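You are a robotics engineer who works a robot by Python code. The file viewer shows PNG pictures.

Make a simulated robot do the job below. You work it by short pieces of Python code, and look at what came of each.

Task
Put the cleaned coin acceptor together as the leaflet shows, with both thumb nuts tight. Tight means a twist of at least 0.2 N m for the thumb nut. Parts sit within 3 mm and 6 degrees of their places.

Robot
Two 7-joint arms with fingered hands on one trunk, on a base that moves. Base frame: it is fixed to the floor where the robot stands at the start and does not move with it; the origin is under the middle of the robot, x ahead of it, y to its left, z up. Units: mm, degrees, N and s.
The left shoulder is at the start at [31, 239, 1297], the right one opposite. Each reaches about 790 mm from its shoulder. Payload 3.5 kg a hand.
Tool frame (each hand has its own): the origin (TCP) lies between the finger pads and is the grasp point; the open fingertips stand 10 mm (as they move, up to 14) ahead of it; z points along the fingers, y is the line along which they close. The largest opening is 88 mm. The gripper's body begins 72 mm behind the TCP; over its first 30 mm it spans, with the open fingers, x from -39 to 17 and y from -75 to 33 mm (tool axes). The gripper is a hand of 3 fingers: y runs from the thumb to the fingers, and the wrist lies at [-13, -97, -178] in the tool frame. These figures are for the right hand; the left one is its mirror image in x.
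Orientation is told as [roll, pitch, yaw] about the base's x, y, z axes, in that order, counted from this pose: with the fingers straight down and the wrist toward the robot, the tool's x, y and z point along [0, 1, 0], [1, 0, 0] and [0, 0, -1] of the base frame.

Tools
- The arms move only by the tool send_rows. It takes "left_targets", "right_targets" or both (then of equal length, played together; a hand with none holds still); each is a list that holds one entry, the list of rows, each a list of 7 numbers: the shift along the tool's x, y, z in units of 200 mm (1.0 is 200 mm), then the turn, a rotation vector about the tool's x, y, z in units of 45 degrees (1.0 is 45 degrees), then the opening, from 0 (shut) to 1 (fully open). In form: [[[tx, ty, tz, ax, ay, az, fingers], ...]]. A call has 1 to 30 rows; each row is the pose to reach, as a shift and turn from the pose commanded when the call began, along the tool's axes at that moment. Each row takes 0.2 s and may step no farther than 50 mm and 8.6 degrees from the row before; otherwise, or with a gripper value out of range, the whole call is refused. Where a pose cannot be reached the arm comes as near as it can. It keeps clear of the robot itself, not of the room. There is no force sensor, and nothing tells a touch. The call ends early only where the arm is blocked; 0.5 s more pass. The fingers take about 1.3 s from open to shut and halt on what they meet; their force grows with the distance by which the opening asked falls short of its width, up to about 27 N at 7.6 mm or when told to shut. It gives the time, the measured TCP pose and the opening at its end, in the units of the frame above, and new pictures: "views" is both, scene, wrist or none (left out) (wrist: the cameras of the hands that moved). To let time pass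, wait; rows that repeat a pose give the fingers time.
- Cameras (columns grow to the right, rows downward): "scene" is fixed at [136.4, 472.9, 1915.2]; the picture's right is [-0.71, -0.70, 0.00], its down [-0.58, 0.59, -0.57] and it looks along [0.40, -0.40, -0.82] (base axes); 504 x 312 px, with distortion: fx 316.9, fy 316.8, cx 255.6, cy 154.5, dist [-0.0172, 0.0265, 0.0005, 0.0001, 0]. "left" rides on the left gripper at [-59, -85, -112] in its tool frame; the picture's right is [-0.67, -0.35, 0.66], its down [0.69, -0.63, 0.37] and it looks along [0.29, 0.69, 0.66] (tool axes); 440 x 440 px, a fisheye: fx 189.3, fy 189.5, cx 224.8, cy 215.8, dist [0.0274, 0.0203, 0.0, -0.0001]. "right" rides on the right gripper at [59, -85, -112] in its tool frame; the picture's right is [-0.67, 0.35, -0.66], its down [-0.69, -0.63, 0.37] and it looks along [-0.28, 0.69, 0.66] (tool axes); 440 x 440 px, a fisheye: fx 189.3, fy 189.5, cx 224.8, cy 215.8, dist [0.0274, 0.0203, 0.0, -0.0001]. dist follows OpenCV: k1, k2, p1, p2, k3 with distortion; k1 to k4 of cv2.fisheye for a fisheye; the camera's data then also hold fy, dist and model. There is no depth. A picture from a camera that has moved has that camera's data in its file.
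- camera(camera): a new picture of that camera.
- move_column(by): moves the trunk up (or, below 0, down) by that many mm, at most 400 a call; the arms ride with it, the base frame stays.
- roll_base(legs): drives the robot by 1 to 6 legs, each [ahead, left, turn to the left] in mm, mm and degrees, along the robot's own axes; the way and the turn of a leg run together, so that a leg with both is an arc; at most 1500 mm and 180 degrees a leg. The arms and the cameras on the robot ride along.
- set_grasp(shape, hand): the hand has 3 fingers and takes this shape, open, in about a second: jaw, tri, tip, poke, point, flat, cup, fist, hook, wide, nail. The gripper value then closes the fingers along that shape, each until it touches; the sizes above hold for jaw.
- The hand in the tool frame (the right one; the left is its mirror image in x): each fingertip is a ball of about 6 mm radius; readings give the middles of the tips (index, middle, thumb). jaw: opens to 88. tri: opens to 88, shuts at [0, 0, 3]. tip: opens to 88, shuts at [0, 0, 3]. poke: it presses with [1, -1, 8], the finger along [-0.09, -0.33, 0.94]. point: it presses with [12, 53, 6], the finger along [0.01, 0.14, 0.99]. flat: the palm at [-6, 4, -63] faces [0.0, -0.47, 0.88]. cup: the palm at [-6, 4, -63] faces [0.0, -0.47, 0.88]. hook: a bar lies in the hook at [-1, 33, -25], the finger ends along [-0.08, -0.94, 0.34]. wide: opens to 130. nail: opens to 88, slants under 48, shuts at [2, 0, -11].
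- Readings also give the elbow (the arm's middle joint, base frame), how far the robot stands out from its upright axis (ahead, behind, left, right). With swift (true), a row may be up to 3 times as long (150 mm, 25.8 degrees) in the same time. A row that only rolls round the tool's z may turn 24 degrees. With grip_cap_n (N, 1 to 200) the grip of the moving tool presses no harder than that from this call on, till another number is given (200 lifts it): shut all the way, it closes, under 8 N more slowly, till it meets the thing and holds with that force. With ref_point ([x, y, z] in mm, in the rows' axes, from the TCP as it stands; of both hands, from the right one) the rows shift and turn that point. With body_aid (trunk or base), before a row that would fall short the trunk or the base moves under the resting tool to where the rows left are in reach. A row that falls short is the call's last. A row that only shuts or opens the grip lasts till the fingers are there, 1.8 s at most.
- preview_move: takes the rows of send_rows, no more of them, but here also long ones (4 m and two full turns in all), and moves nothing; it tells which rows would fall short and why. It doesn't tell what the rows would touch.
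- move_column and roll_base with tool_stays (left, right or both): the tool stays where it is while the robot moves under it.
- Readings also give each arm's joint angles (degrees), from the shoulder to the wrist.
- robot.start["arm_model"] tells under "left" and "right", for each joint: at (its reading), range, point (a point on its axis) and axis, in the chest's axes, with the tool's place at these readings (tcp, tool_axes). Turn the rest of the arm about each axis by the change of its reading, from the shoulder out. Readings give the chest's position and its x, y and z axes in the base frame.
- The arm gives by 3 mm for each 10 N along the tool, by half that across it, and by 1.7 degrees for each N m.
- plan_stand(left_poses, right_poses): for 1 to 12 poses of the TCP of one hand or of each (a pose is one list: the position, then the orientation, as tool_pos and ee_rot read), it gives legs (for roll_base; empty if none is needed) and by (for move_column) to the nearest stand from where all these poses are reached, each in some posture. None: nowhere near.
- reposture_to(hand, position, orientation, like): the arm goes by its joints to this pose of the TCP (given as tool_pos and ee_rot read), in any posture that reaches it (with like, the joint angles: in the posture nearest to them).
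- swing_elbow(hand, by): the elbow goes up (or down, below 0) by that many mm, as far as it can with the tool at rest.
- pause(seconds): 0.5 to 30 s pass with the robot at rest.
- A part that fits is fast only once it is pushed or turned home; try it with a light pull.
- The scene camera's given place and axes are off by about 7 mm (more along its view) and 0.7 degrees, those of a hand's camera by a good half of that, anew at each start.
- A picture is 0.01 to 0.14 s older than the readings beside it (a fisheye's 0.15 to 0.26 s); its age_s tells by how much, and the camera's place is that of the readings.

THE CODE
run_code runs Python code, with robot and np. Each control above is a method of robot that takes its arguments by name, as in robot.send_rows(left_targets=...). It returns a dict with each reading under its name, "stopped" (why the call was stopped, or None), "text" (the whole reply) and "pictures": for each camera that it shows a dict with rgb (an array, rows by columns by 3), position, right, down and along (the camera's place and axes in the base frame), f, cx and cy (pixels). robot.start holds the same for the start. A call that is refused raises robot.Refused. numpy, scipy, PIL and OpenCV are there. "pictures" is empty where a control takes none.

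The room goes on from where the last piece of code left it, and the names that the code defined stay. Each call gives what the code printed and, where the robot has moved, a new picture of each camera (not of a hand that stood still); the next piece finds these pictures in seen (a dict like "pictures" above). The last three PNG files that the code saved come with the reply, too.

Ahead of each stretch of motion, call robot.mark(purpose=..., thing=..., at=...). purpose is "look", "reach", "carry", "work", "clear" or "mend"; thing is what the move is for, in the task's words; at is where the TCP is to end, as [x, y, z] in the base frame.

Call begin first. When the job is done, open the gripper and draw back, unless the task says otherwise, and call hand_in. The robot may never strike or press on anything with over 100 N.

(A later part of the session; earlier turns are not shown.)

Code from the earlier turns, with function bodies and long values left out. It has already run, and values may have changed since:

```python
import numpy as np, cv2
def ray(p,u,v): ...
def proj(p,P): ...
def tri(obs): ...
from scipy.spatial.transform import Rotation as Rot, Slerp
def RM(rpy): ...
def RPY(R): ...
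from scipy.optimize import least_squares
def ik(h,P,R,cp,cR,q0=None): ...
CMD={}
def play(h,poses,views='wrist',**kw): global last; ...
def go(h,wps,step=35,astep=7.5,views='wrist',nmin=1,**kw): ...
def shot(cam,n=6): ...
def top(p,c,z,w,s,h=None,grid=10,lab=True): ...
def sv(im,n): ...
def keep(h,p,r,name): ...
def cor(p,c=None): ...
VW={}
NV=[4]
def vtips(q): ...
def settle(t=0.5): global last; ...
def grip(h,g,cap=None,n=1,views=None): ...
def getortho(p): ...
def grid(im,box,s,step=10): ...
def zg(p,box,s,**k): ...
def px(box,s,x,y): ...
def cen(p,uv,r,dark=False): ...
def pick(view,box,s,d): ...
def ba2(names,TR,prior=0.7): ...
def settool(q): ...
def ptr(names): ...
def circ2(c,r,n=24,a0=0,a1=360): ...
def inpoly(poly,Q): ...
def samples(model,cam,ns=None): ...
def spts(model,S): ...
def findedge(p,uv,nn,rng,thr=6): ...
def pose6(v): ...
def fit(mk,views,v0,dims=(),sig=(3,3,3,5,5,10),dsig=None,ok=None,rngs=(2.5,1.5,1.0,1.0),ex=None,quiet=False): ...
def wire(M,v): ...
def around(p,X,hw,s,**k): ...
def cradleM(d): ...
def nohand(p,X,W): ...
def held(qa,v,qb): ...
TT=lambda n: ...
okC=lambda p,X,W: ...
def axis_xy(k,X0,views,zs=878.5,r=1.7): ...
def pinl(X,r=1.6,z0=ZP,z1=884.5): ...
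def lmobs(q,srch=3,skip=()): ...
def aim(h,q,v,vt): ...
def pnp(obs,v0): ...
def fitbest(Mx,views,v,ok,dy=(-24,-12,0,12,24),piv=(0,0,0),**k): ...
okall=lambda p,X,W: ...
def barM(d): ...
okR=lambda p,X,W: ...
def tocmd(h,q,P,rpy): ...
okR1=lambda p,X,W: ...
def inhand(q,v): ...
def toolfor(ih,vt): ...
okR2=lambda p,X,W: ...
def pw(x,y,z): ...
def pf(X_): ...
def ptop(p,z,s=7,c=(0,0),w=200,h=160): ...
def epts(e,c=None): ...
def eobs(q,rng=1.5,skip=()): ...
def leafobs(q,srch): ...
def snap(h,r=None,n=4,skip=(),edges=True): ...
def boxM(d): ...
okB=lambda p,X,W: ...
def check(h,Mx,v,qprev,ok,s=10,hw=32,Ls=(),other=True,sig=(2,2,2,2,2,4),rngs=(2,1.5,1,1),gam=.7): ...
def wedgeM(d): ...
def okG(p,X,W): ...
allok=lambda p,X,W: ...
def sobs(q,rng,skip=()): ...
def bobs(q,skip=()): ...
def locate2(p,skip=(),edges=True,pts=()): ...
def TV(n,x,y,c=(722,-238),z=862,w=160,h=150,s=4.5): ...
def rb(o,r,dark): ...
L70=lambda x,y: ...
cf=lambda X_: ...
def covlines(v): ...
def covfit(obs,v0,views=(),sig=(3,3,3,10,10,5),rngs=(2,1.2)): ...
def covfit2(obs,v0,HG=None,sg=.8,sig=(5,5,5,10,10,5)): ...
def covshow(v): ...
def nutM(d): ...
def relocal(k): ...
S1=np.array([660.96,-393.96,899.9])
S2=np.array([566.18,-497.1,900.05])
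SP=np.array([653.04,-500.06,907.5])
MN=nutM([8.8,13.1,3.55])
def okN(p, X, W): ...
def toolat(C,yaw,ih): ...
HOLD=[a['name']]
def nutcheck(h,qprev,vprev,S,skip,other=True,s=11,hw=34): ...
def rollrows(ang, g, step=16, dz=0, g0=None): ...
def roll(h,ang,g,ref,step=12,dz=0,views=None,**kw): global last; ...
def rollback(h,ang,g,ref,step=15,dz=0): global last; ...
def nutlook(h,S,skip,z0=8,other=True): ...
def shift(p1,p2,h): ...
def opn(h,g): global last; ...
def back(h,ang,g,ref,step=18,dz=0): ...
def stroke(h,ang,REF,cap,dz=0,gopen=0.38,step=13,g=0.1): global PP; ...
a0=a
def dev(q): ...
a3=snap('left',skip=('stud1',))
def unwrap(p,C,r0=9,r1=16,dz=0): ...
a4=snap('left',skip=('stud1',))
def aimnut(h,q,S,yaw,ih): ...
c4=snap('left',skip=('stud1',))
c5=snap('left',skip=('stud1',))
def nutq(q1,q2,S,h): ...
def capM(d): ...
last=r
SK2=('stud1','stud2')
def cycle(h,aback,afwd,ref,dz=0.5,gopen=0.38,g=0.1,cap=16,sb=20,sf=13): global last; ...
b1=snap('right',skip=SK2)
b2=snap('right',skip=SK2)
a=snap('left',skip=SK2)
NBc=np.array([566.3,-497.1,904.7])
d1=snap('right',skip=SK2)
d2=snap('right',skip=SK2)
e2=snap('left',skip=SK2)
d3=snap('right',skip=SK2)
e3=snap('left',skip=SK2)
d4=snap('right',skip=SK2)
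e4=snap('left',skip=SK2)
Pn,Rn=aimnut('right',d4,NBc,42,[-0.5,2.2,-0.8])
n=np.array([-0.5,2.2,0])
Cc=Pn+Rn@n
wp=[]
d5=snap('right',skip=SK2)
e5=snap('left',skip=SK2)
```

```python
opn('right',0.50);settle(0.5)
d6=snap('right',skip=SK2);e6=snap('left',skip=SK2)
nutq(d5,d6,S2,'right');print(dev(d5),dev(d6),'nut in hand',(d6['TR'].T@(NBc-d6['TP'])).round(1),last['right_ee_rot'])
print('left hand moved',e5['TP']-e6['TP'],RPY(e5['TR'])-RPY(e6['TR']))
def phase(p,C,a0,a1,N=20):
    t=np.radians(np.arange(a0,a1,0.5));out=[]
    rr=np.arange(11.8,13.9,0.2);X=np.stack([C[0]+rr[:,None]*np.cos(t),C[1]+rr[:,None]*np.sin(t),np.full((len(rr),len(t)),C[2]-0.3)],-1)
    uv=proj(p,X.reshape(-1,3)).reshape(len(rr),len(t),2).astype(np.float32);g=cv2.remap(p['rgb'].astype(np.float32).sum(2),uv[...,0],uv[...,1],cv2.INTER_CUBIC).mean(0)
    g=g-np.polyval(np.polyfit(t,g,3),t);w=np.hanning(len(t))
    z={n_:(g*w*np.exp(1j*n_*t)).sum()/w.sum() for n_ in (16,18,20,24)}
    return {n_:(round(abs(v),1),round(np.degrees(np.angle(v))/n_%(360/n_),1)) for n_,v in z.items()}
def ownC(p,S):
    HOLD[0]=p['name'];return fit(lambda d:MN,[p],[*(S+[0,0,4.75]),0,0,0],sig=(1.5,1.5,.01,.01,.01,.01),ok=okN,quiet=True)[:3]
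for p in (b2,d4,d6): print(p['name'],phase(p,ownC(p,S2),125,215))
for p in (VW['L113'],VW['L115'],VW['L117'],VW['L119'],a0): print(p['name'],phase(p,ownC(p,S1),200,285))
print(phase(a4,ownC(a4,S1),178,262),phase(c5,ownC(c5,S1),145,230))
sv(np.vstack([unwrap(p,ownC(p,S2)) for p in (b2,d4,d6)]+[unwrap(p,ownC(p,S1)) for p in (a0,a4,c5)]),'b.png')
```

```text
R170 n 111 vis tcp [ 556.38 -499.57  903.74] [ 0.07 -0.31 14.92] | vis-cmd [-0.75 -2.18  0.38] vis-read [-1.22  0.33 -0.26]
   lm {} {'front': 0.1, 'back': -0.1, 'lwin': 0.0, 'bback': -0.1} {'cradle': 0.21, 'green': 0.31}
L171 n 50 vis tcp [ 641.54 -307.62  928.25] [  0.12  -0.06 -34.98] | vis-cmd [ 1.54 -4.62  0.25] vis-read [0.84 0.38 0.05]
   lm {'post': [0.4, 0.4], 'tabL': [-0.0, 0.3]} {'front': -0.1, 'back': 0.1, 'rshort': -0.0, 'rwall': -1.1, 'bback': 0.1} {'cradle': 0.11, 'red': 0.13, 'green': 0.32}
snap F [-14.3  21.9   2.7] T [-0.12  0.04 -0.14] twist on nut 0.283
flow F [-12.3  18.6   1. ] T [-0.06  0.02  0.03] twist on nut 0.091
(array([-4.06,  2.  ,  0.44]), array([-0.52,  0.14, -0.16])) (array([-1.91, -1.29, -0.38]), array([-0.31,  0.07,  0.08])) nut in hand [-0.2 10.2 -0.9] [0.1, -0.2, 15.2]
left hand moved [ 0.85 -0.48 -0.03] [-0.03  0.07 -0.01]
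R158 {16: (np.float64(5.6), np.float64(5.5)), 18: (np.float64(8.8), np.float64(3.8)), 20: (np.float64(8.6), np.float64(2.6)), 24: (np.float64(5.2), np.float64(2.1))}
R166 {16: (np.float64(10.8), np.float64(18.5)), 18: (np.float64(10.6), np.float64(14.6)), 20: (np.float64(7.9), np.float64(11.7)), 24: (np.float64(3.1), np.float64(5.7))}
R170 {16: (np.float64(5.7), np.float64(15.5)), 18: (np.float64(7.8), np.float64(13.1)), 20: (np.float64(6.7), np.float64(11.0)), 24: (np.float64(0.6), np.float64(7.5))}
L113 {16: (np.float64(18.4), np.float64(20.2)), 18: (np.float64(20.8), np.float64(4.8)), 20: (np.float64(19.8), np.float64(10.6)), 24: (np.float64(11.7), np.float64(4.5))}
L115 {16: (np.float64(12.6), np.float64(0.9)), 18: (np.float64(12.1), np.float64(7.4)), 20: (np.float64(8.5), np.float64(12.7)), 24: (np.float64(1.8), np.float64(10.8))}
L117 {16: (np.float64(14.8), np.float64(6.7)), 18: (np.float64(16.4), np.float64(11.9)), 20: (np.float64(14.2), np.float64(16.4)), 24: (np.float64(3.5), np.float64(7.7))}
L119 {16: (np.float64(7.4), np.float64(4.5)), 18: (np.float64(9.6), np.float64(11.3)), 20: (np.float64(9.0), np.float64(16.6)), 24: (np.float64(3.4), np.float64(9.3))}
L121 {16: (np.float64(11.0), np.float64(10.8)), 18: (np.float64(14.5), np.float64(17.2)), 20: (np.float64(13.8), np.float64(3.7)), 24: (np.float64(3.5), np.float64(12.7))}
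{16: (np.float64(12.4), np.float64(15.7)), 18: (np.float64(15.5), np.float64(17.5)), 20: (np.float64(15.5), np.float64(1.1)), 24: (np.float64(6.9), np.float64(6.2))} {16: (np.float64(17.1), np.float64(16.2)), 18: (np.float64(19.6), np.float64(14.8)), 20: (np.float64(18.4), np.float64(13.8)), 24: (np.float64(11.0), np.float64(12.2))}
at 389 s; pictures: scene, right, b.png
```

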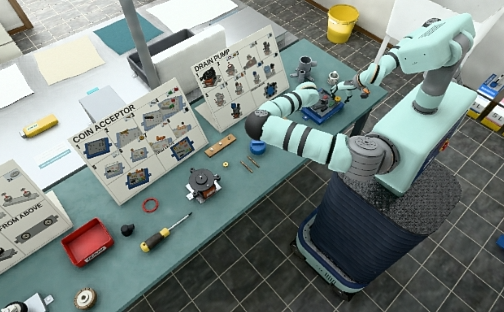

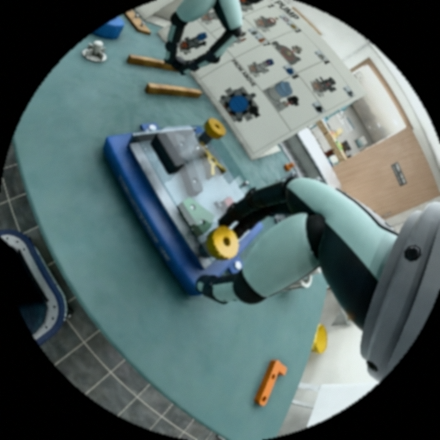

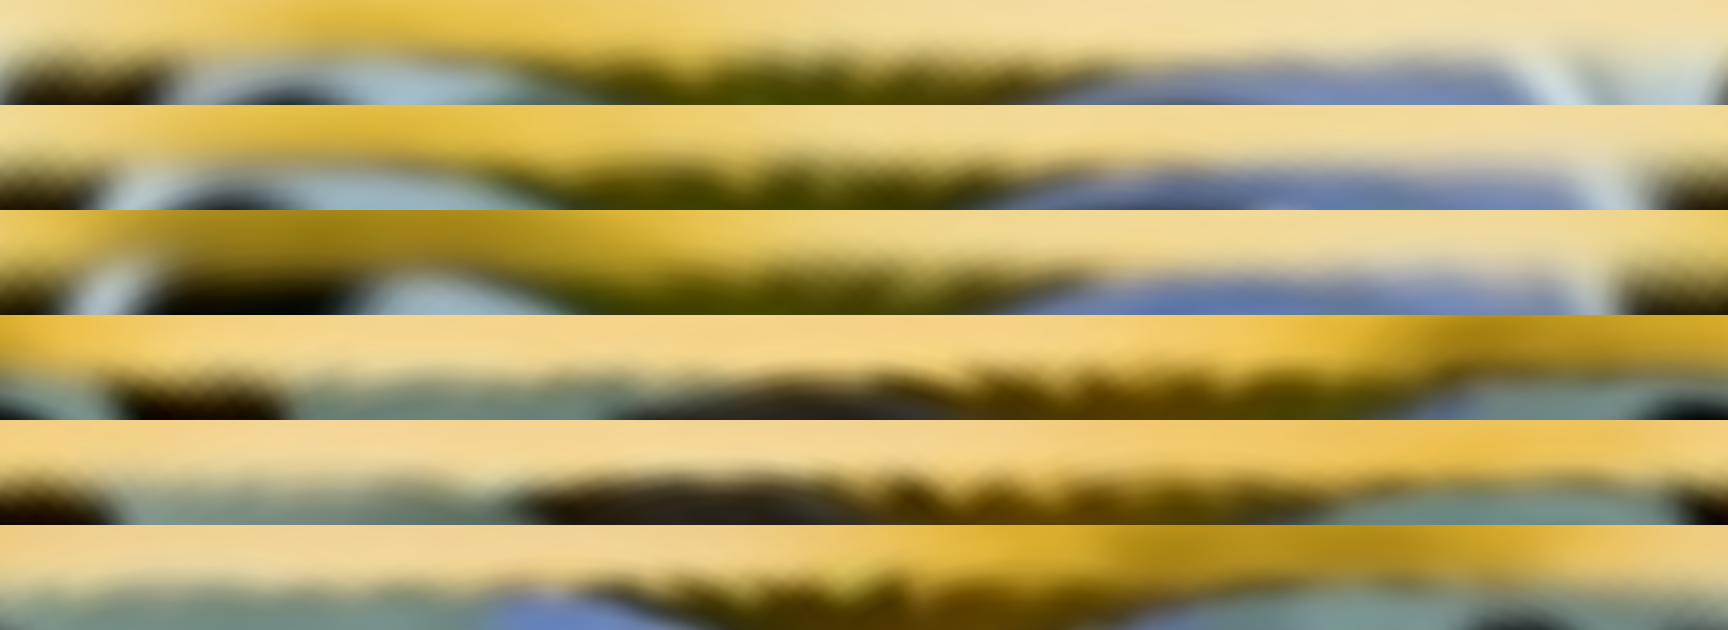

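```python
def epi(p1,p2,h,show=None):
    g1=cv2.cvtColor(p1['rgb'],cv2.COLOR_RGB2GRAY);g2=cv2.cvtColor(p2['rgb'],cv2.COLOR_RGB2GRAY)
    m=np.zeros((440,440),np.uint8);cv2.circle(m,(224,216),212,255,-1)
    hm=np.zeros((440,440),np.uint8);pl=np.array([(0,170),(130,165),(200,165),(275,225),(280,310),(200,320),(125,330),(110,440),(0,440)])
    if h=='right': pl=np.c_[452-pl[:,0],pl[:,1]]
    cv2.fillPoly(hm,[pl.astype(np.int32)],255);m[hm>0]=0
    f=cv2.goodFeaturesToTrack(g1,500,0.01,5,mask=m);cr=(cv2.TERM_CRITERIA_EPS|cv2.TERM_CRITERIA_COUNT,60,0.001)
    f2,st_,er=cv2.calcOpticalFlowPyrLK(g1,g2,f,None,winSize=(11,11),maxLevel=2,criteria=cr);f3,st2,_=cv2.calcOpticalFlowPyrLK(g2,g1,f2,None,winSize=(11,11),maxLevel=2,criteria=cr)
    k=(st_.ravel()>0)&(np.linalg.norm(f3-f,axis=2).ravel()<0.1);u1=f[k,0].astype(float);u2=f2[k,0].astype(float)
    R=p1['TR'];D1=np.array([ray(p1,*u) for u in u1])@R;D2=np.array([ray(p1,*u) for u in u2])@R
    c=R.T@(p1['position']-p1['TP']);t0=R.T@(p2['position']-p1['position']);L=np.linalg.norm(t0)
    def g(x):
        A=Rot.from_rotvec(np.radians(x[:3])).as_matrix();t=x[3:]/np.linalg.norm(x[3:]);n=np.cross(t,D1);n/=np.maximum(np.linalg.norm(n,axis=1),.15)[:,None]
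        return np.r_[(n*(D2@A.T)).sum(1)*189/0.08,(x[3:]-t0)/0.3]
    r0=np.degrees(Rot.from_matrix(R.T@p2['TR']).as_rotvec());s=least_squares(g,np.r_[r0,t0],loss='cauchy')
    sd=np.sqrt(np.diag(np.linalg.inv(s.jac.T@s.jac)));x=s.x
    A=Rot.from_rotvec(np.radians(x[:3])).as_matrix();t=x[3:]/np.linalg.norm(x[3:]);e=D2@A.T-D1;n=t-D1*(D1@t)[:,None];invd=-(e*n).sum(1)/(n*n).sum(1)/np.linalg.norm(x[3:])*1000
    if show is not None:
        im=cv2.resize(p1['rgb'],None,fx=2,fy=2)
        for u,iv,rs in zip(u1,invd,s.fun):
            if abs(rs)<3: cv2.putText(im,'%.1f'%iv,tuple((u*2).astype(int)),0,0.33,(255,0,0),1)
        show.append(im)
    sh=x[3:]-np.cross(np.radians(x[:3]),c)
    print(p1['name'],'n',k.sum(),'turn',x[:3].round(3),'sd',sd[:3].round(3),'(snap',r0.round(2),') TCP shift',sh.round(2),'med px',round(np.median(np.abs(s.fun[:-3]))*.08,3));return x[:3],sh
ims=[]
for p1,p2,h,S in ((a3,a4,'left',S1),(c4,c5,'left',S1),(b1,b2,'right',S2),(d3,d4,'right',S2),(d5,d6,'right',S2)):
    tr,sh=epi(p1,p2,h,ims);n=p1['TR'].T@(S+[0,0,5]-p1['TP']);F=-sh/[.15,.15,.3]
    print('    F',F.round(1),'wrist twist',round(tr[2]/1.7,3),'twist on nut',round(tr[2]/1.7+(n[0]*F[1]-n[1]*F[0])/1000,3))
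sv(np.hstack([ims[1],ims[4]]),'a.png')
```

```text
L125 n 291 turn [-0.03 -0.01  0.27] sd [0.01 0.01 0.02] (snap [-0.02 -0.01  0.3 ] ) TCP shift [ 0.32  0.38 -0.26] med px 0.061
    F [-2.1 -2.5  0.9] wrist twist 0.161 twist on nut 0.155
L130 n 224 turn [ 0.73 -0.18  0.86] sd [0.01 0.01 0.01] (snap [ 0.7  -0.21  0.88] ) TCP shift [-3.16 -6.56  0.35] med px 0.114
    F [21.1 43.7 -1.2] wrist twist 0.506 twist on nut 0.329
R157 n 349 turn [0.07 0.04 0.16] sd [0.   0.01 0.01] (snap [0.07 0.02 0.18] ) TCP shift [-0.31 -0.8   0.07] med px 0.094
    F [ 2.1  5.3 -0.2] wrist twist 0.096 twist on nut 0.084
R164 n 271 turn [0.   0.15 0.3 ] sd [0.01 0.02 0.02] (snap [-0.02  0.13  0.23] ) TCP shift [ 3.06  0.35 -0.98] med px 0.148
    F [-20.4  -2.4   3.3] wrist twist 0.175 twist on nut 0.222
R168 n 288 turn [ 0.2  -0.07  0.25] sd [0.01 0.01 0.02] (snap [ 0.21 -0.07  0.24] ) TCP shift [ 2.12 -3.32 -0.78] med px 0.064
    F [-14.1  22.1   2.6] wrist twist 0.145 twist on nut 0.286
at 389 s; pictures: a.png
```

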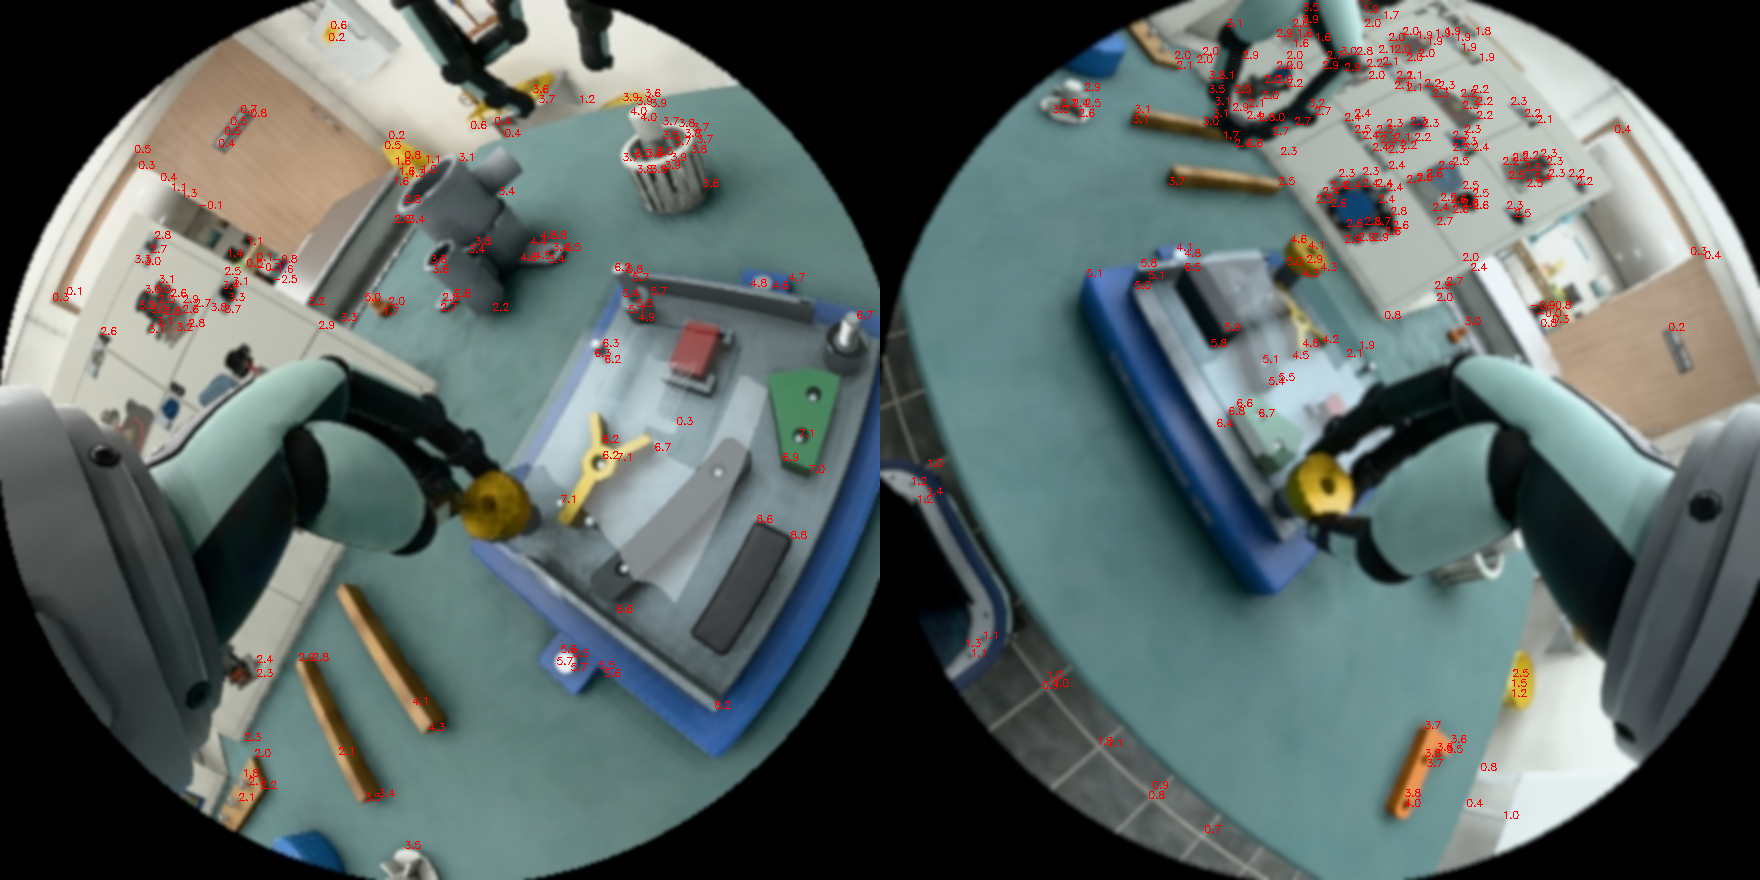

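```python
LV0=np.array([548,-675,856.])
ks=['R145','R142','R147','R155','R170','L100']
sv(np.vstack([np.hstack([top(VW[k],LV0,856,100,5.5,110) for k in ks[i:i+3]]) for i in (0,3)]),'a.png')
sv(np.hstack([around(VW[k],LV0,34,8.5) for k in ['R145','R147','R155']]),'b.png')
```

```text
at 389 s; pictures: a.png, b.png
```

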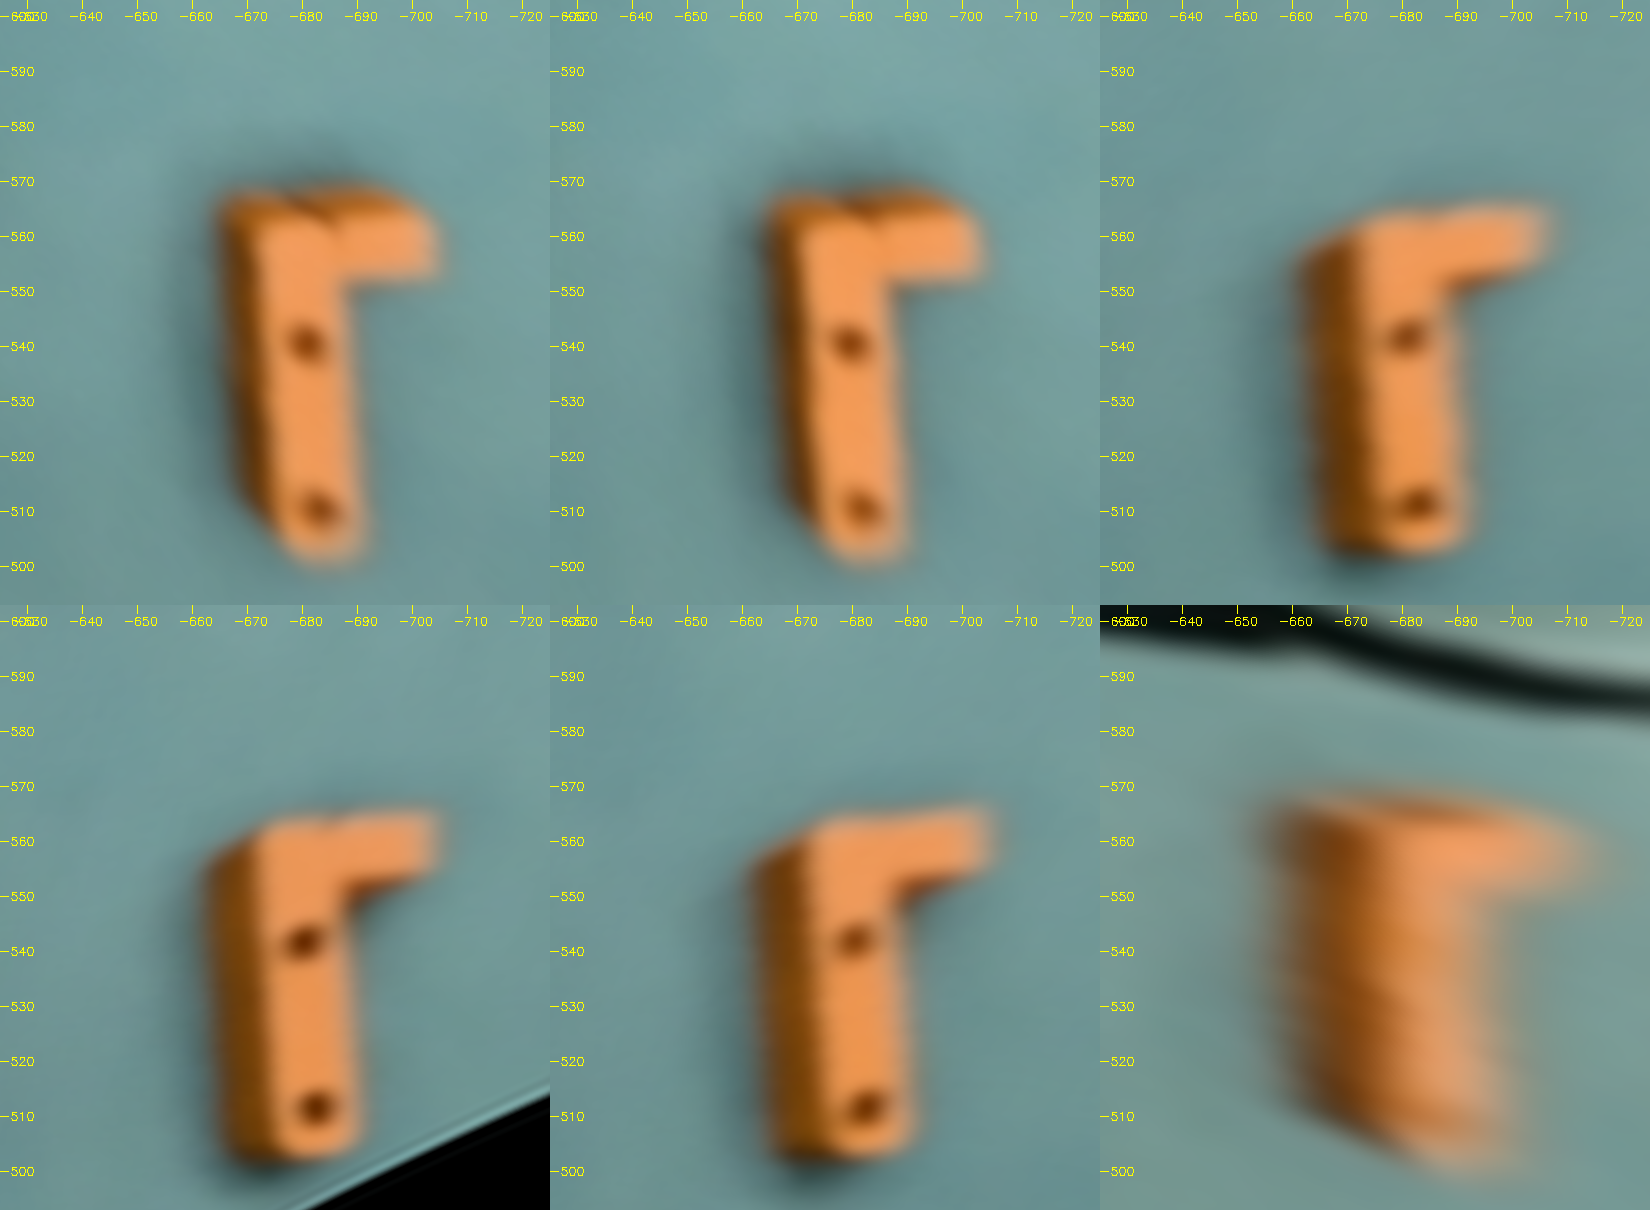

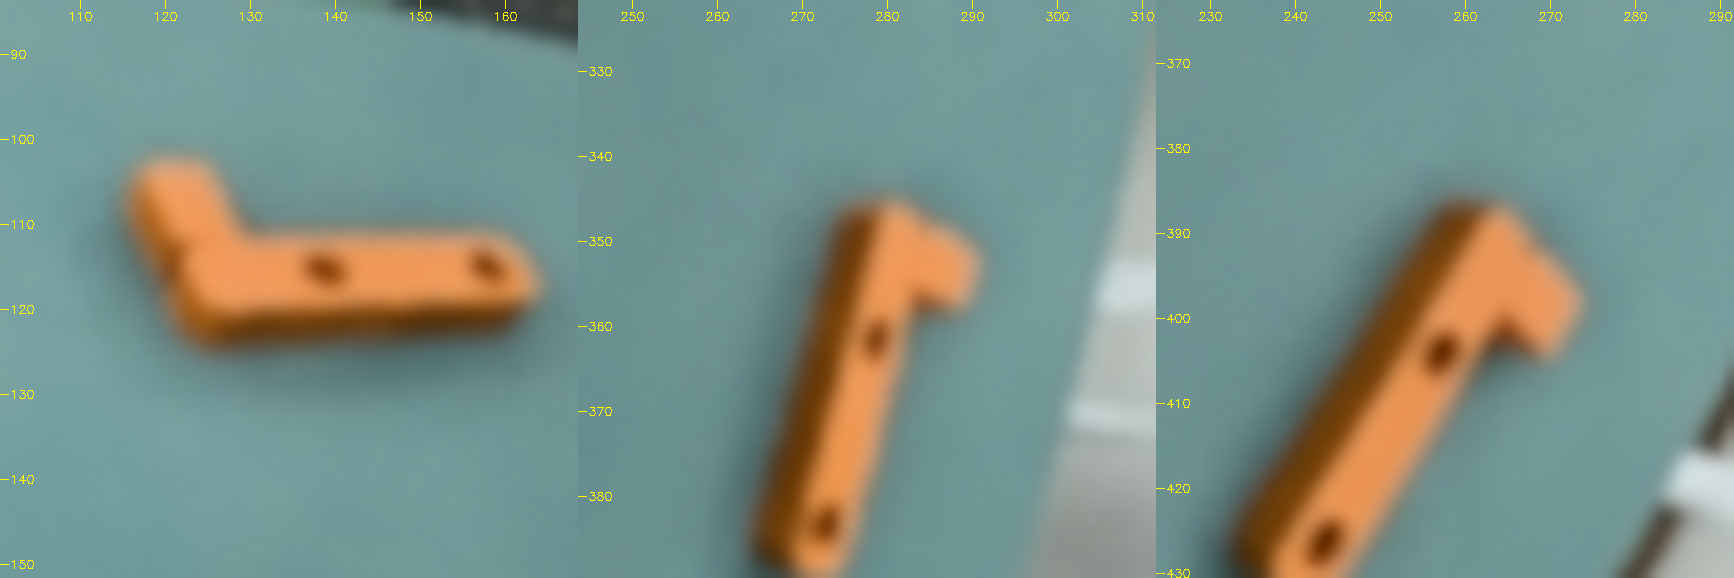

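```python
def levM(d):
    H,W,A,B,LW,LL=d;c=2.0
    return dict(out=np.array([(-A+c,-W),(B-LW,-W),(B-LW,-LL),(B,-LL),(B,W-c),(B-c,W),(-A+c,W),(-A,W-c),(-A,-W+c)]),H=H,holes=[(0,0,2.8),(30,0,2.8)])
vs=[VW[k] for k in ['R145','R142','R143','R147','R155','R170','R162']]
inimg=lambda p,X,W:np.linalg.norm(proj(p,W)-[224,216],axis=1)<214
vL=fit(levM,vs,[511.3,-681.7,856.8,0,0,4.3],dims=[8,7.5,8.5,52.5,12,24],sig=(3,3,3,.01,.01,5),dsig=[2,2,2,3,3,3],ok=inimg)
ML=levM(vL[6:]);vL=vL[:6]
sv(np.hstack([around(p,vL[:3]+[25,0,0],34,8.5,lines=wire(ML,vL)) for p in (vs[0],vs[3],vs[4])]),'b.png')
CPIN=np.array([655.4,-469.1,898.5])
# the cover's pin and the post, from the close views
for k in ['R145','R143','L126','L131','L113','R147']:
    p=VW[k];print(k,proj(p,CPIN).round(1),proj(p,SP).round(1),round(np.linalg.norm(p['position']-CPIN)))
sv(np.vstack([np.hstack([around(VW[k],(CPIN+SP)/2-[0,0,5],32,9,lines=[[CPIN,CPIN-[0,0,6]],[SP,SP-[0,0,15]]],gam=.9) for k in kk]) for kk in (['R145','L126','L131'],['L113','R86','L141'])]),'a.png')
```

```text
fit [ 511.2  -681.45  856.95   -0.     -0.      4.07    7.54    7.69    7.95   52.15   11.12   24.01] 
  sd [0.06 0.07 0.05 0.01 0.01 0.09 0.05 0.03 0.1  0.08 0.08 0.13] n [181, 181, 181, 167, 159, 167, 169] med px 0.147
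R145 [137.3 359.2] [113.2 313.2] 124
R143 [133.5 355.9] [110.8 312.2] 131
L126 [316.9 200.5] [350.9 166.5] 135
L131 [287.5 168.8] [298.9 132.7] 159
L113 [335.7 240.4] [386.8 226.2] 124
R147 [232.5 177.5] [255.1 196.1] 211
at 389 s; pictures: b.png, a.png
```

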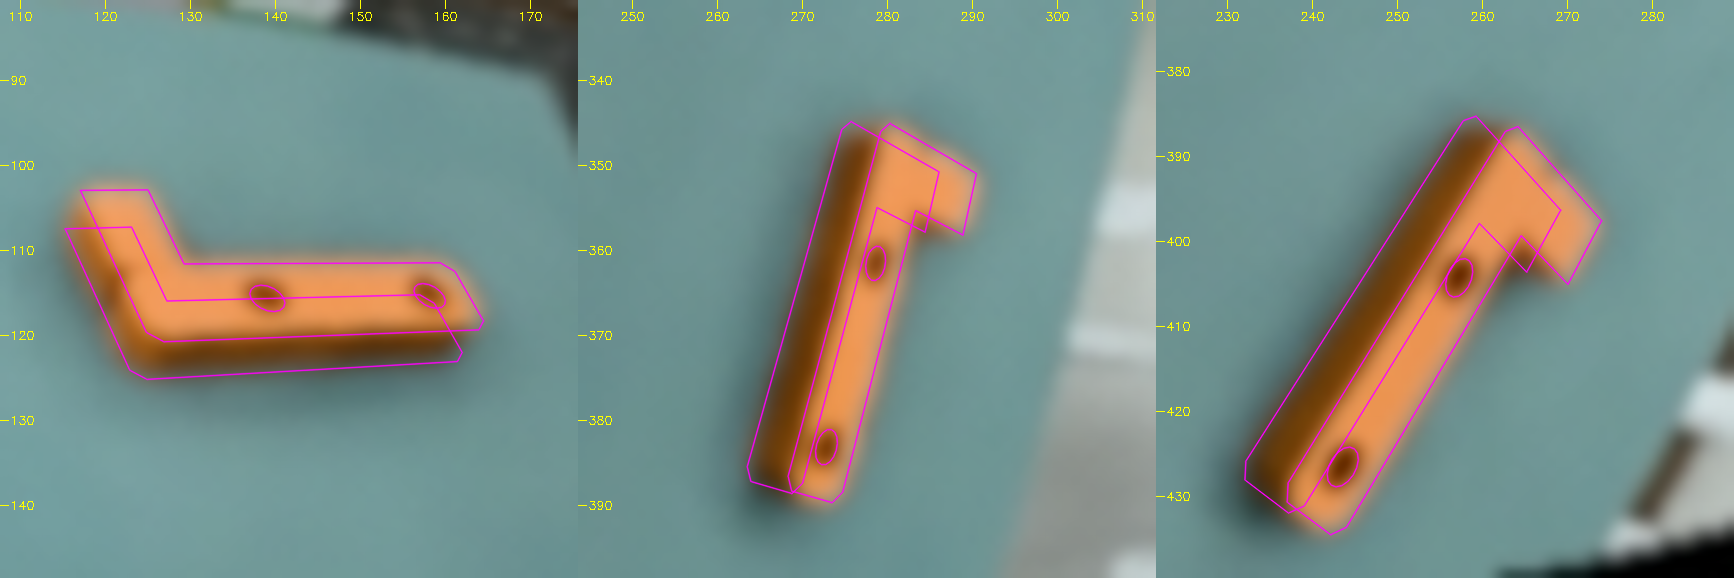

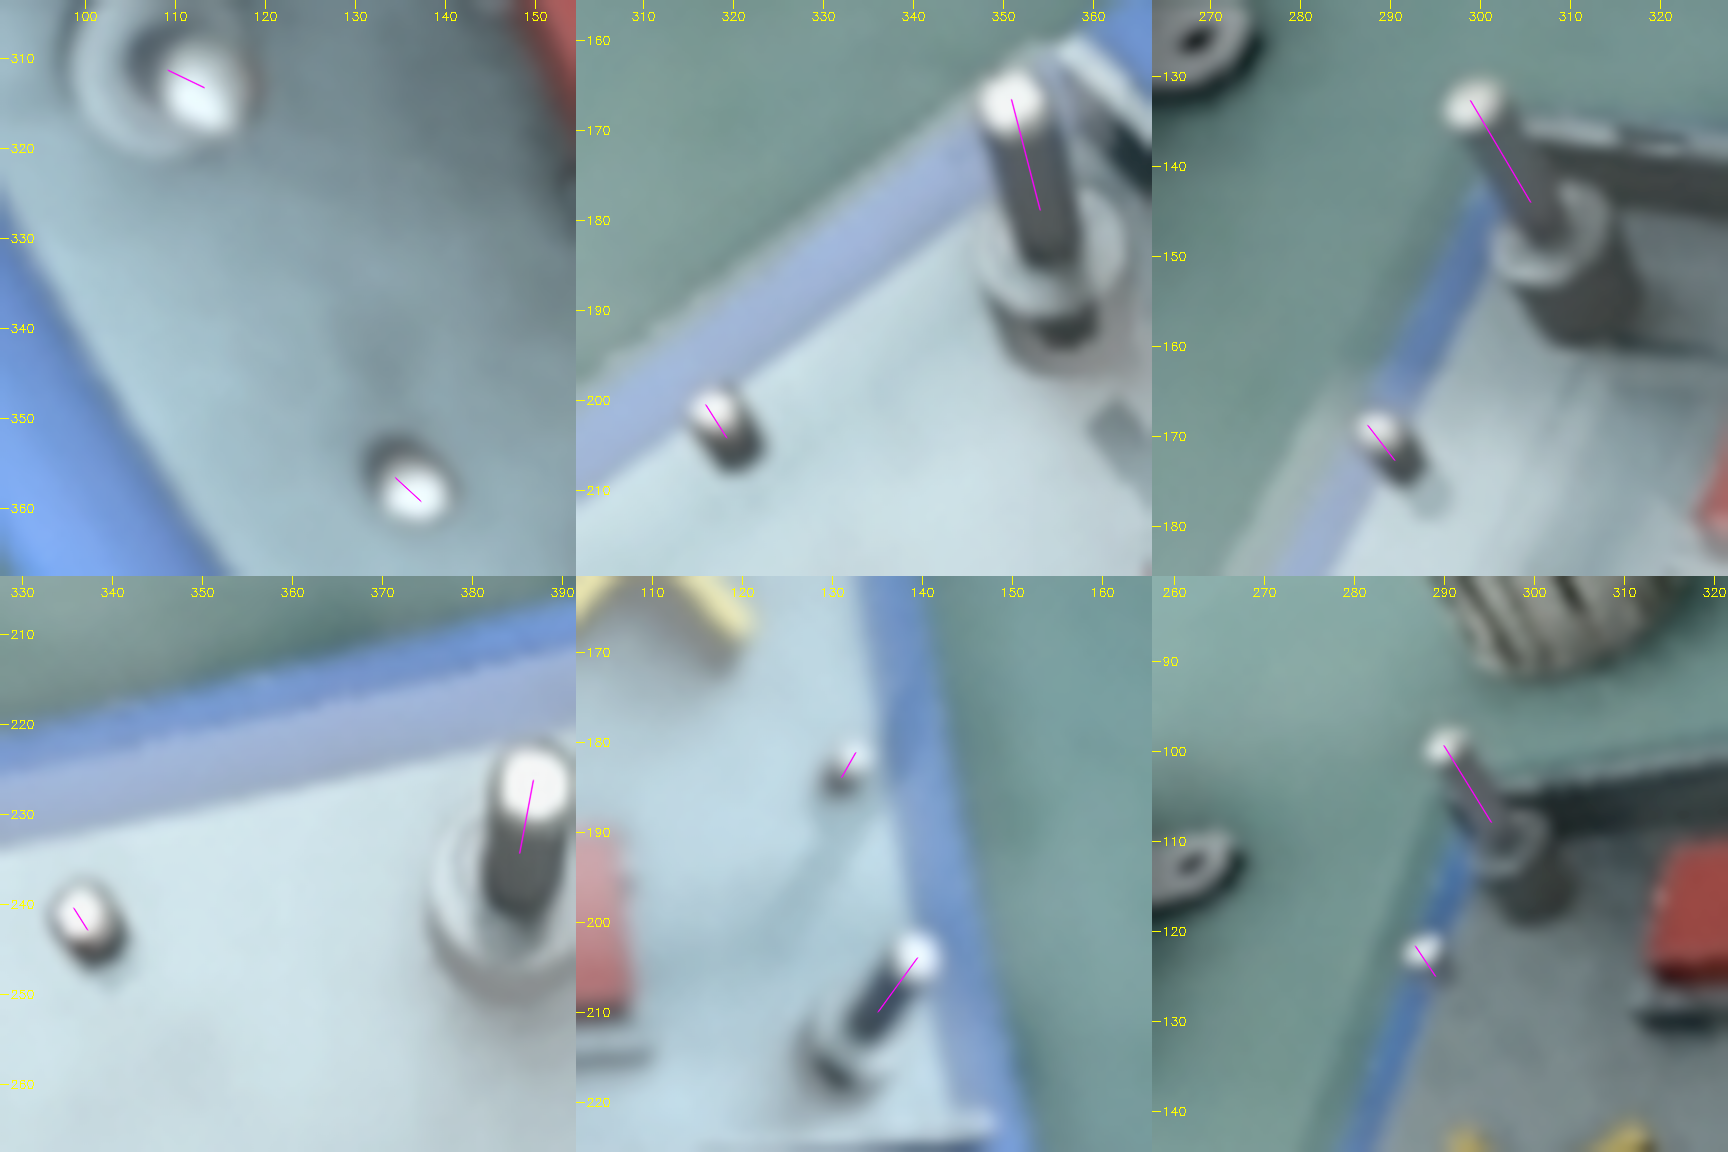

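```python
def tripin(X0,ks,r):
    ob=[]
    for k in ks:
        p=VW[k];d=np.linalg.norm(p['position']-X0);u=cen(p,proj(p,X0),r*189/d*1.1);ob.append((p,*u))
    X,res=tri(ob);print(X,[list(x) for x in res]);return X
ks=['R145','R143','L126','L131','L113','L117','L121','L141','L159','R86']
SP2=tripin(SP,ks,2.3);CP2=tripin(CPIN,ks,2.0);dv=CP2-SP2;print(dv,np.hypot(*dv[:2]),np.degrees(np.arctan2(dv[1],dv[0])))
cp=np.array(last['chest position']);cR=np.array(last['chest axes']).T
tL,RL=pose6(vL);G=tL+RL@[20,0,4]
print('grasp',G)
for y0 in (94,-86):
    q=np.array(last['right_joint angles']);P0=CMD['right'][0]+[0,0,30]
    for f in np.linspace(0,1,8): q,e=ik('right',P0*(1-f)+f*(G+[0,0,30]),RM([0,0,15*(1-f)+f*y0]),cp,cR,q)
    q,e=ik('right',G,RM([0,0,y0]),cp,cR,q);print('pick',y0,q.round(),round(e,1))
    T=SP2+[1.5,20,-4]
    for f in np.linspace(0,1,8): q,e=ik('right',G*(1-f)+f*T+[0,0,30],RM([0,0,y0+82*f]),cp,cR,q)
    q,e=ik('right',T,RM([0,0,y0+82]),cp,cR,q);print(' set',y0+82,q.round(),round(e,1))
```

```text
[ 653.2  -499.89  907.4 ] [[np.float64(0.5), np.float64(-0.7)], [np.float64(0.5), np.float64(-0.9)], [np.float64(-0.2), np.float64(0.0)], [np.float64(-0.2), np.float64(-0.2)], [np.float64(-0.5), np.float64(-0.6)], [np.float64(-0.7), np.float64(-0.4)], [np.float64(-0.5), np.float64(-0.4)], [np.float64(0.1), np.float64(0.1)], [np.float64(0.2), np.float64(0.0)], [np.float64(0.1), np.float64(0.3)]]
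[ 655.28 -469.27  897.62] [[np.float64(0.1), np.float64(-0.2)], [np.float64(0.2), np.float64(-0.2)], [np.float64(-0.1), np.float64(0.1)], [np.float64(-0.3), np.float64(0.1)], [np.float64(-0.2), np.float64(-0.1)], [np.float64(-0.3), np.float64(-0.1)], [np.float64(-0.1), np.float64(-0.2)], [np.float64(-0.3), np.float64(-0.1)], [np.float64(0.1), np.float64(-0.1)], [np.float64(-0.3), np.float64(0.5)]]
[ 2.08 30.62 -9.78] 30.692398713234187 86.11314995920755
grasp [ 531.15 -680.03  860.95]
pick 94 [ 18.  82. -32. 101. 139. -78. -67.] 0.0
 set 176 [  74.   37.  -69.   66.  158. -138.  -79.] 0.0
pick -86 [  10.   -8.   14.  125.    5. -137.  102.] 0.0
 set -4 [  22.    4.   -9.  119.   37. -122.   59.] 0.0
at 389 s; pictures: none, as the robot has not moved
```

```python
robot.mark(purpose='clear',thing='second thumb nut',at=[556,-502,932])
P=CMD['right'][0]
G=tL+RL@[19,0,0];off=np.array([0.3,-3.0,0])
robot.mark(purpose='reach',thing='lever',at=[530,-680,861])
r=go('right',[(P+[0,0,26],None),((545,-580,935),[0,0,48],0.42),(np.r_[G[:2],897]-off+[0,6,0],[0,0,90],0.37),(np.r_[G[:2],881]-off,[0,0,94],0.36)],step=24,astep=7.5,views=None)
settle(0.6)
a=snap('left',skip=SK2)
def snap0(h,edges=False):
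    NV[0]+=1;p=keep(h,shot(h,4),last,h[0].upper()+str(NV[0]));q=cor(p);q['d']=np.zeros(6);settool(q);VW[q['name']]=q;print(q['name'],'camera-data tcp',q['TP'],RPY(q['TR']),q['TP']-p['cmd'][0]);return q
try: b=snap('right',skip=SK2)
except Exception as e: print('E',e);b=snap0('right')
HOLD[0]=b['name']
vL2=fit(lambda d:ML,[b],vL,sig=(4,4,.01,.01,.01,3),ok=okN,rngs=(3,2,1.5,1))
print('lever in hand',inhand(b,vL2)[0],(vL2[5]-RPY(b['TR'])[2]))
sv(np.hstack([cv2.resize(b['rgb'],None,fx=2,fy=2,interpolation=cv2.INTER_CUBIC),around(b,G+[0,0,8],55,8,lines=wire(ML,vL2),circ=[(t,6) for t in vtips(b)])]),'a.png')
```

```text
right t 391.8 pos [ 529.  -677.8  881.6] err [-0.85 -0.7   0.6 ] rot [0.0, -0.5, 94.0] gap 32.1 q [61.7, 93.9, -89.9, 104.1, 155.3, -59.4, -86.9]  
L172 n 50 vis tcp [ 641.54 -307.91  928.47] [  0.11  -0.03 -35.  ] | vis-cmd [ 1.54 -4.91  0.47] vis-read [0.84 0.39 0.27]
   lm {'post': [0.5, 0.3], 'tabL': [-0.0, 0.1]} {'front': -0.1, 'back': 0.1, 'rshort': 0.0, 'rwall': -1.3, 'bback': 0.1} {'cradle': 0.14, 'red': 0.25, 'green': 0.37}
R173 n 0 vis tcp [ 528.99 -679.02  880.39] [ 0.   -0.42 93.93] | vis-cmd [-0.86 -1.92 -0.61] vis-read [ 0.39 -0.32 -0.31]
   lm {} {'front': 0.0, 'lwin': 0.0} {}
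fit [ 512.01 -679.12  856.95   -0.     -0.      3.85] 
  sd [0.08 0.07 0.01 0.01 0.01 0.14] n [113] med px 0.216
lever in hand [16.94  0.89 23.45] -90.07179423179397
at 392 s; pictures: scene, right, a.png
```

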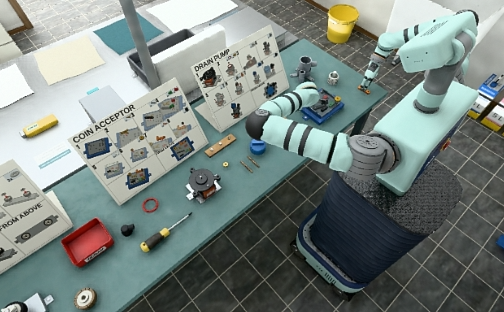

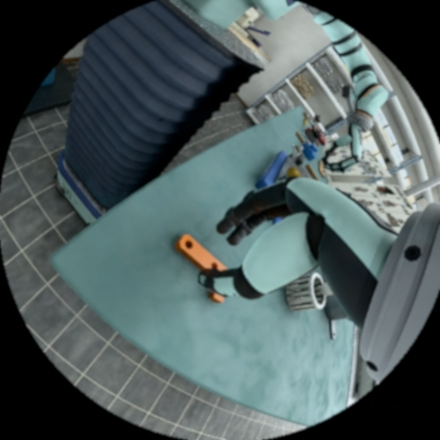

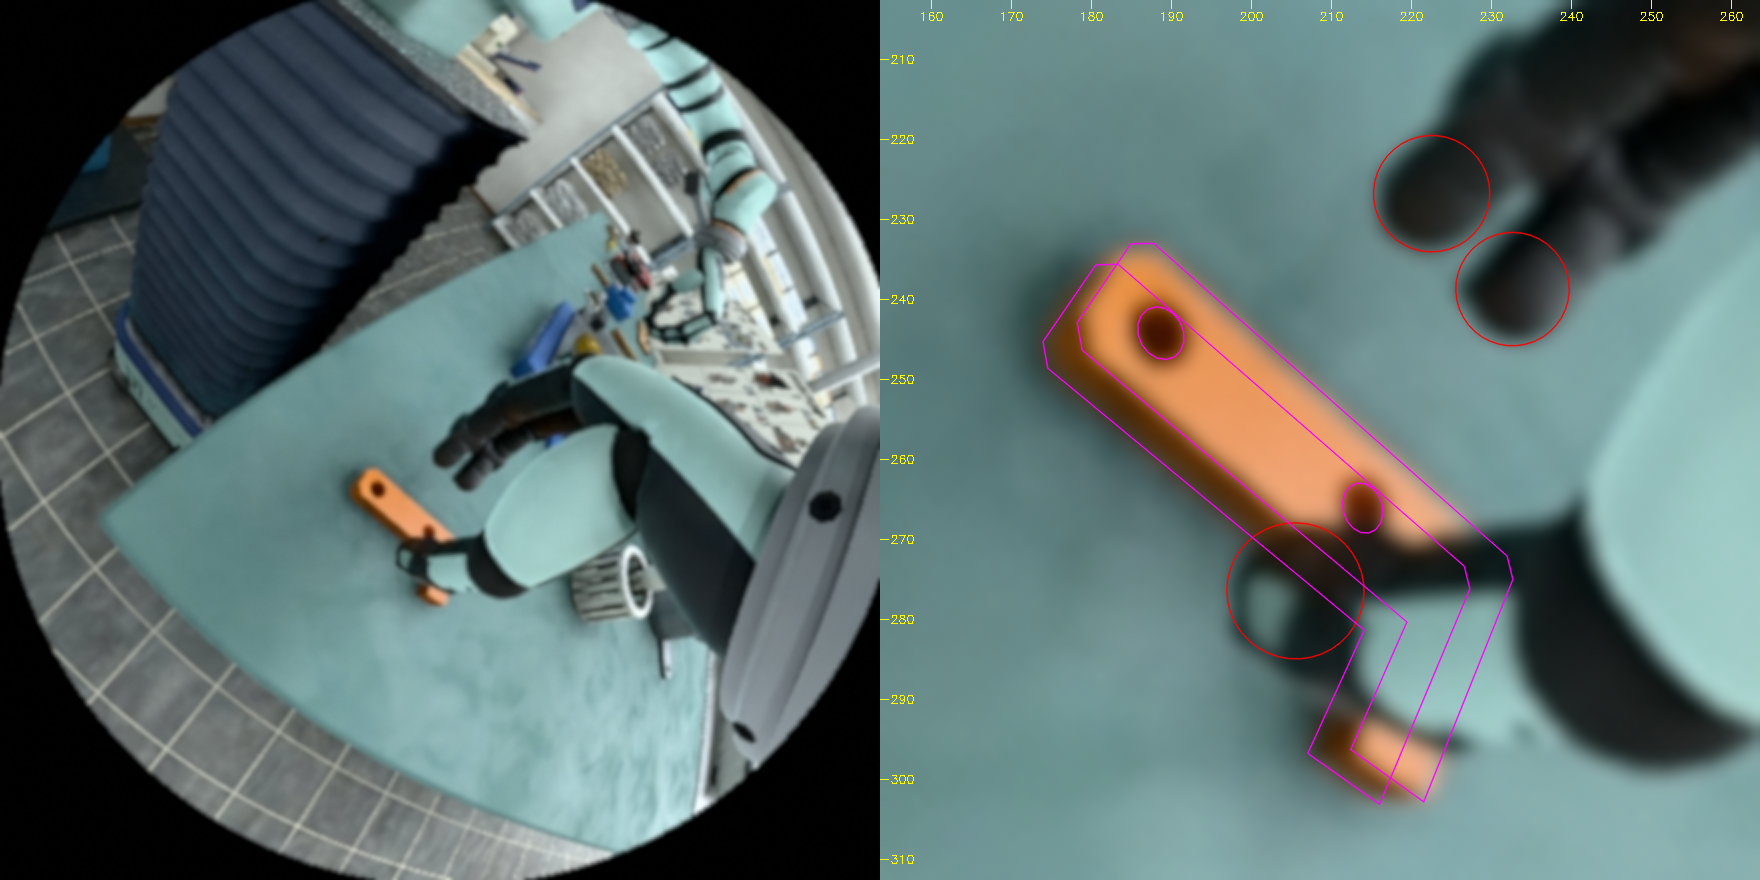

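```python
def okL(p,X,W):
    m=inimg(p,X,W)
    if p['name']==HOLD[0]:
        uv=proj(p,W);m&=okN(p,X,W)&~((uv[:,1]>262)&(uv[:,1]<293)&(uv[:,0]>200))
    return m
vj=fit(levM,[b,VW['R145'],VW['R147'],VW['R155']],vL,dims=[7.5,7.7,8,52.1,11.1,24],sig=(3,3,3,.01,.01,5),dsig=[2,2,2,3,3,3],ok=okL,rngs=(3,2,1.5,1,1))
vb=fit(lambda d:levM(vj[6:]),[b],vj[:6],sig=(4,4,3,.01,.01,3),ok=okL,rngs=(2,1.5,1,1))
print(inhand(b,vj[:6])[0],inhand(b,vb)[0])
sv(np.hstack([around(b,G,50,8,lines=wire(levM(vj[6:]),vj[:6])),around(b,G,50,8,lines=wire(levM(vj[6:]),vb))]),'a.png')
```

```text
fit [ 511.32 -680.67  857.68   -0.      0.      3.92    7.47    7.76    7.81   51.98   11.08   23.5 ] 
  sd [0.08 0.06 0.04 0.01 0.01 0.14 0.08 0.05 0.14 0.11 0.11 0.16] n [80, 179, 168, 159] med px 0.18
fit [ 512.15 -678.81  856.72   -0.      0.      3.19] 
  sd [0.13 0.21 0.31 0.01 0.01 0.16] n [97] med px 0.213
[17.74 -0.6  22.7 ] [16.78  1.19 23.68]
at 392 s; pictures: a.png
```

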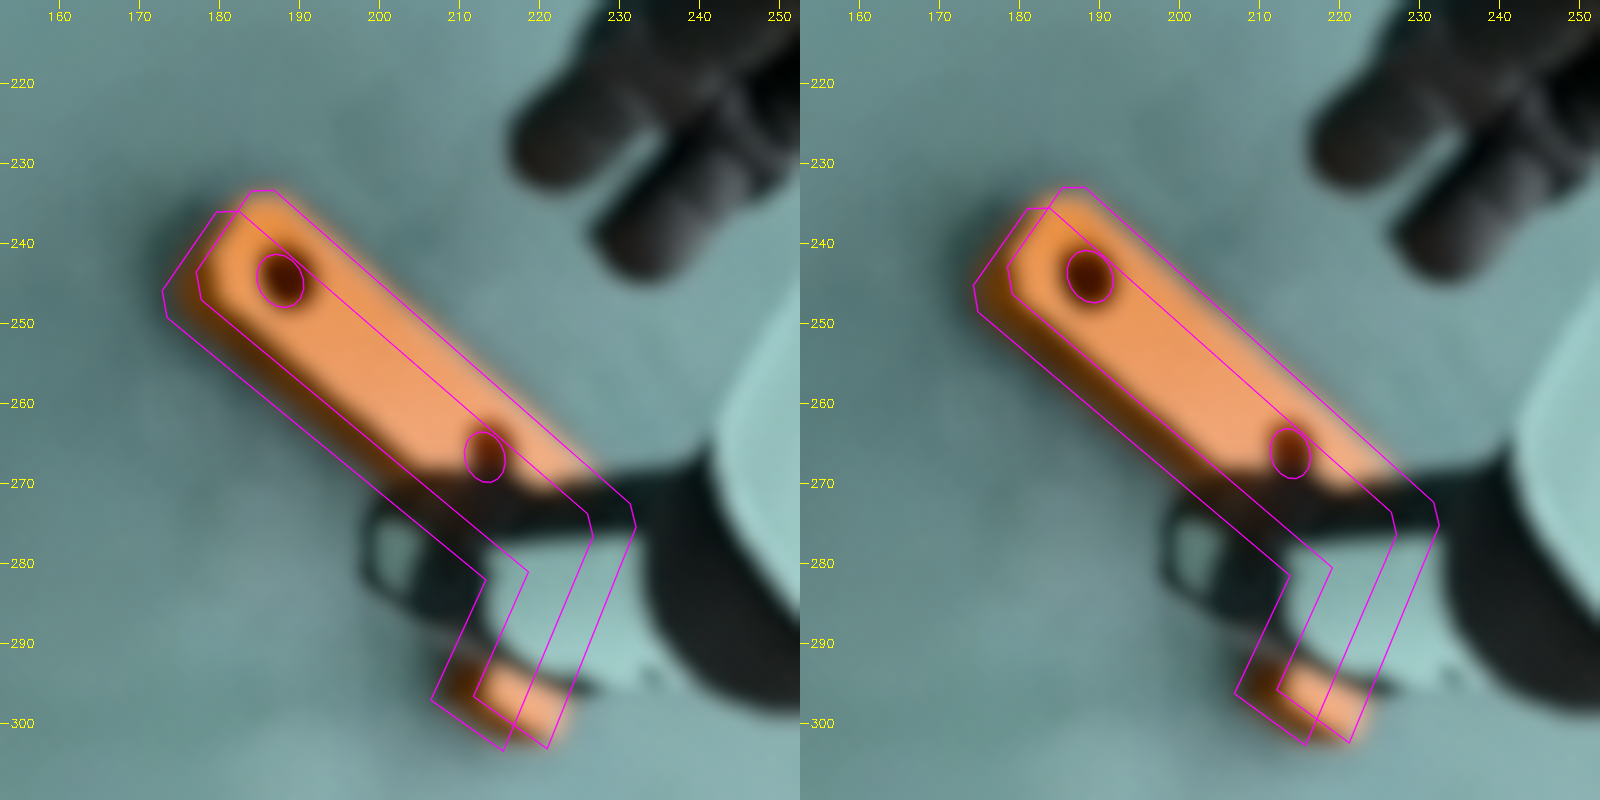

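```python
ML=levM([7.5,7.6,7.8,52,11.2,24]);bH=b
P,R=CMD['right']
r=go('right',[(P+R@[-1.0,-0.3,19.6],None,0.33)],step=10,views=None)
grip('right',0.0,cap=11);settle(0.9)
b=snap0('right');HOLD[0]=b['name']
print(last['right_fingertips'],last['right_finger_gap'])
def okL(p,X,W):
    m=inimg(p,X,W)
    if p['name']==HOLD[0]:
        uv=proj(p,W);m&=okN(p,X,W)&~((uv[:,1]>254)&(uv[:,1]<295)&(uv[:,0]>203))&(uv[:,0]<236)
    return m
v0=np.r_[b['TP']+b['TR']@[18,1.2,3.7],0,0,RPY(b['TR'])[2]-90]
vL3=fit(lambda d:ML,[b],v0,sig=(3,3,1,2,2,3),ok=okL,rngs=(3,2,1.5,1,1));print('in hand',inhand(b,vL3)[0])
sv(around(b,b['TP'],50,10,lines=wire(ML,vL3),gam=.8),'a.png')
```

```text
right t 393.3 pos [ 531.4 -678.6  862.4] err [ 0.53 -1.27  1.  ] rot [0.0, -0.4, 93.9] gap 28.5 q [59.5, 91.5, -89.8, 101.9, 154.8, -57.6, -89.0]  
right t 394.6 pos [ 531.4 -678.8  862.7] err [ 0.53 -1.47  1.3 ] rot [0.0, -0.4, 93.9] gap 9.7 q [59.6, 91.5, -89.8, 101.9, 154.8, -57.6, -89.0]  
   tips [[7.0, 11.0, 2.9], [-7.6, 9.5, 3.2], [0.4, -12.0, 1.9]]
R174 camera-data tcp [ 531.35 -678.68  862.28] [ 0.08 -0.37 93.84] [ 0.48 -1.35  0.88]
[[7.0, 9.6, 3.2], [-7.4, 9.2, 4.0], [0.4, -12.0, 1.9]] 9.6
fit [ 512.86 -678.87  858.77   -1.83   -3.92    2.81] 
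  sd [0.18 0.46 0.62 0.84 1.01 0.58] n [55] med px 0.18
in hand [18.45  1.02  3.54]
at 395 s; pictures: scene, right, a.png
```

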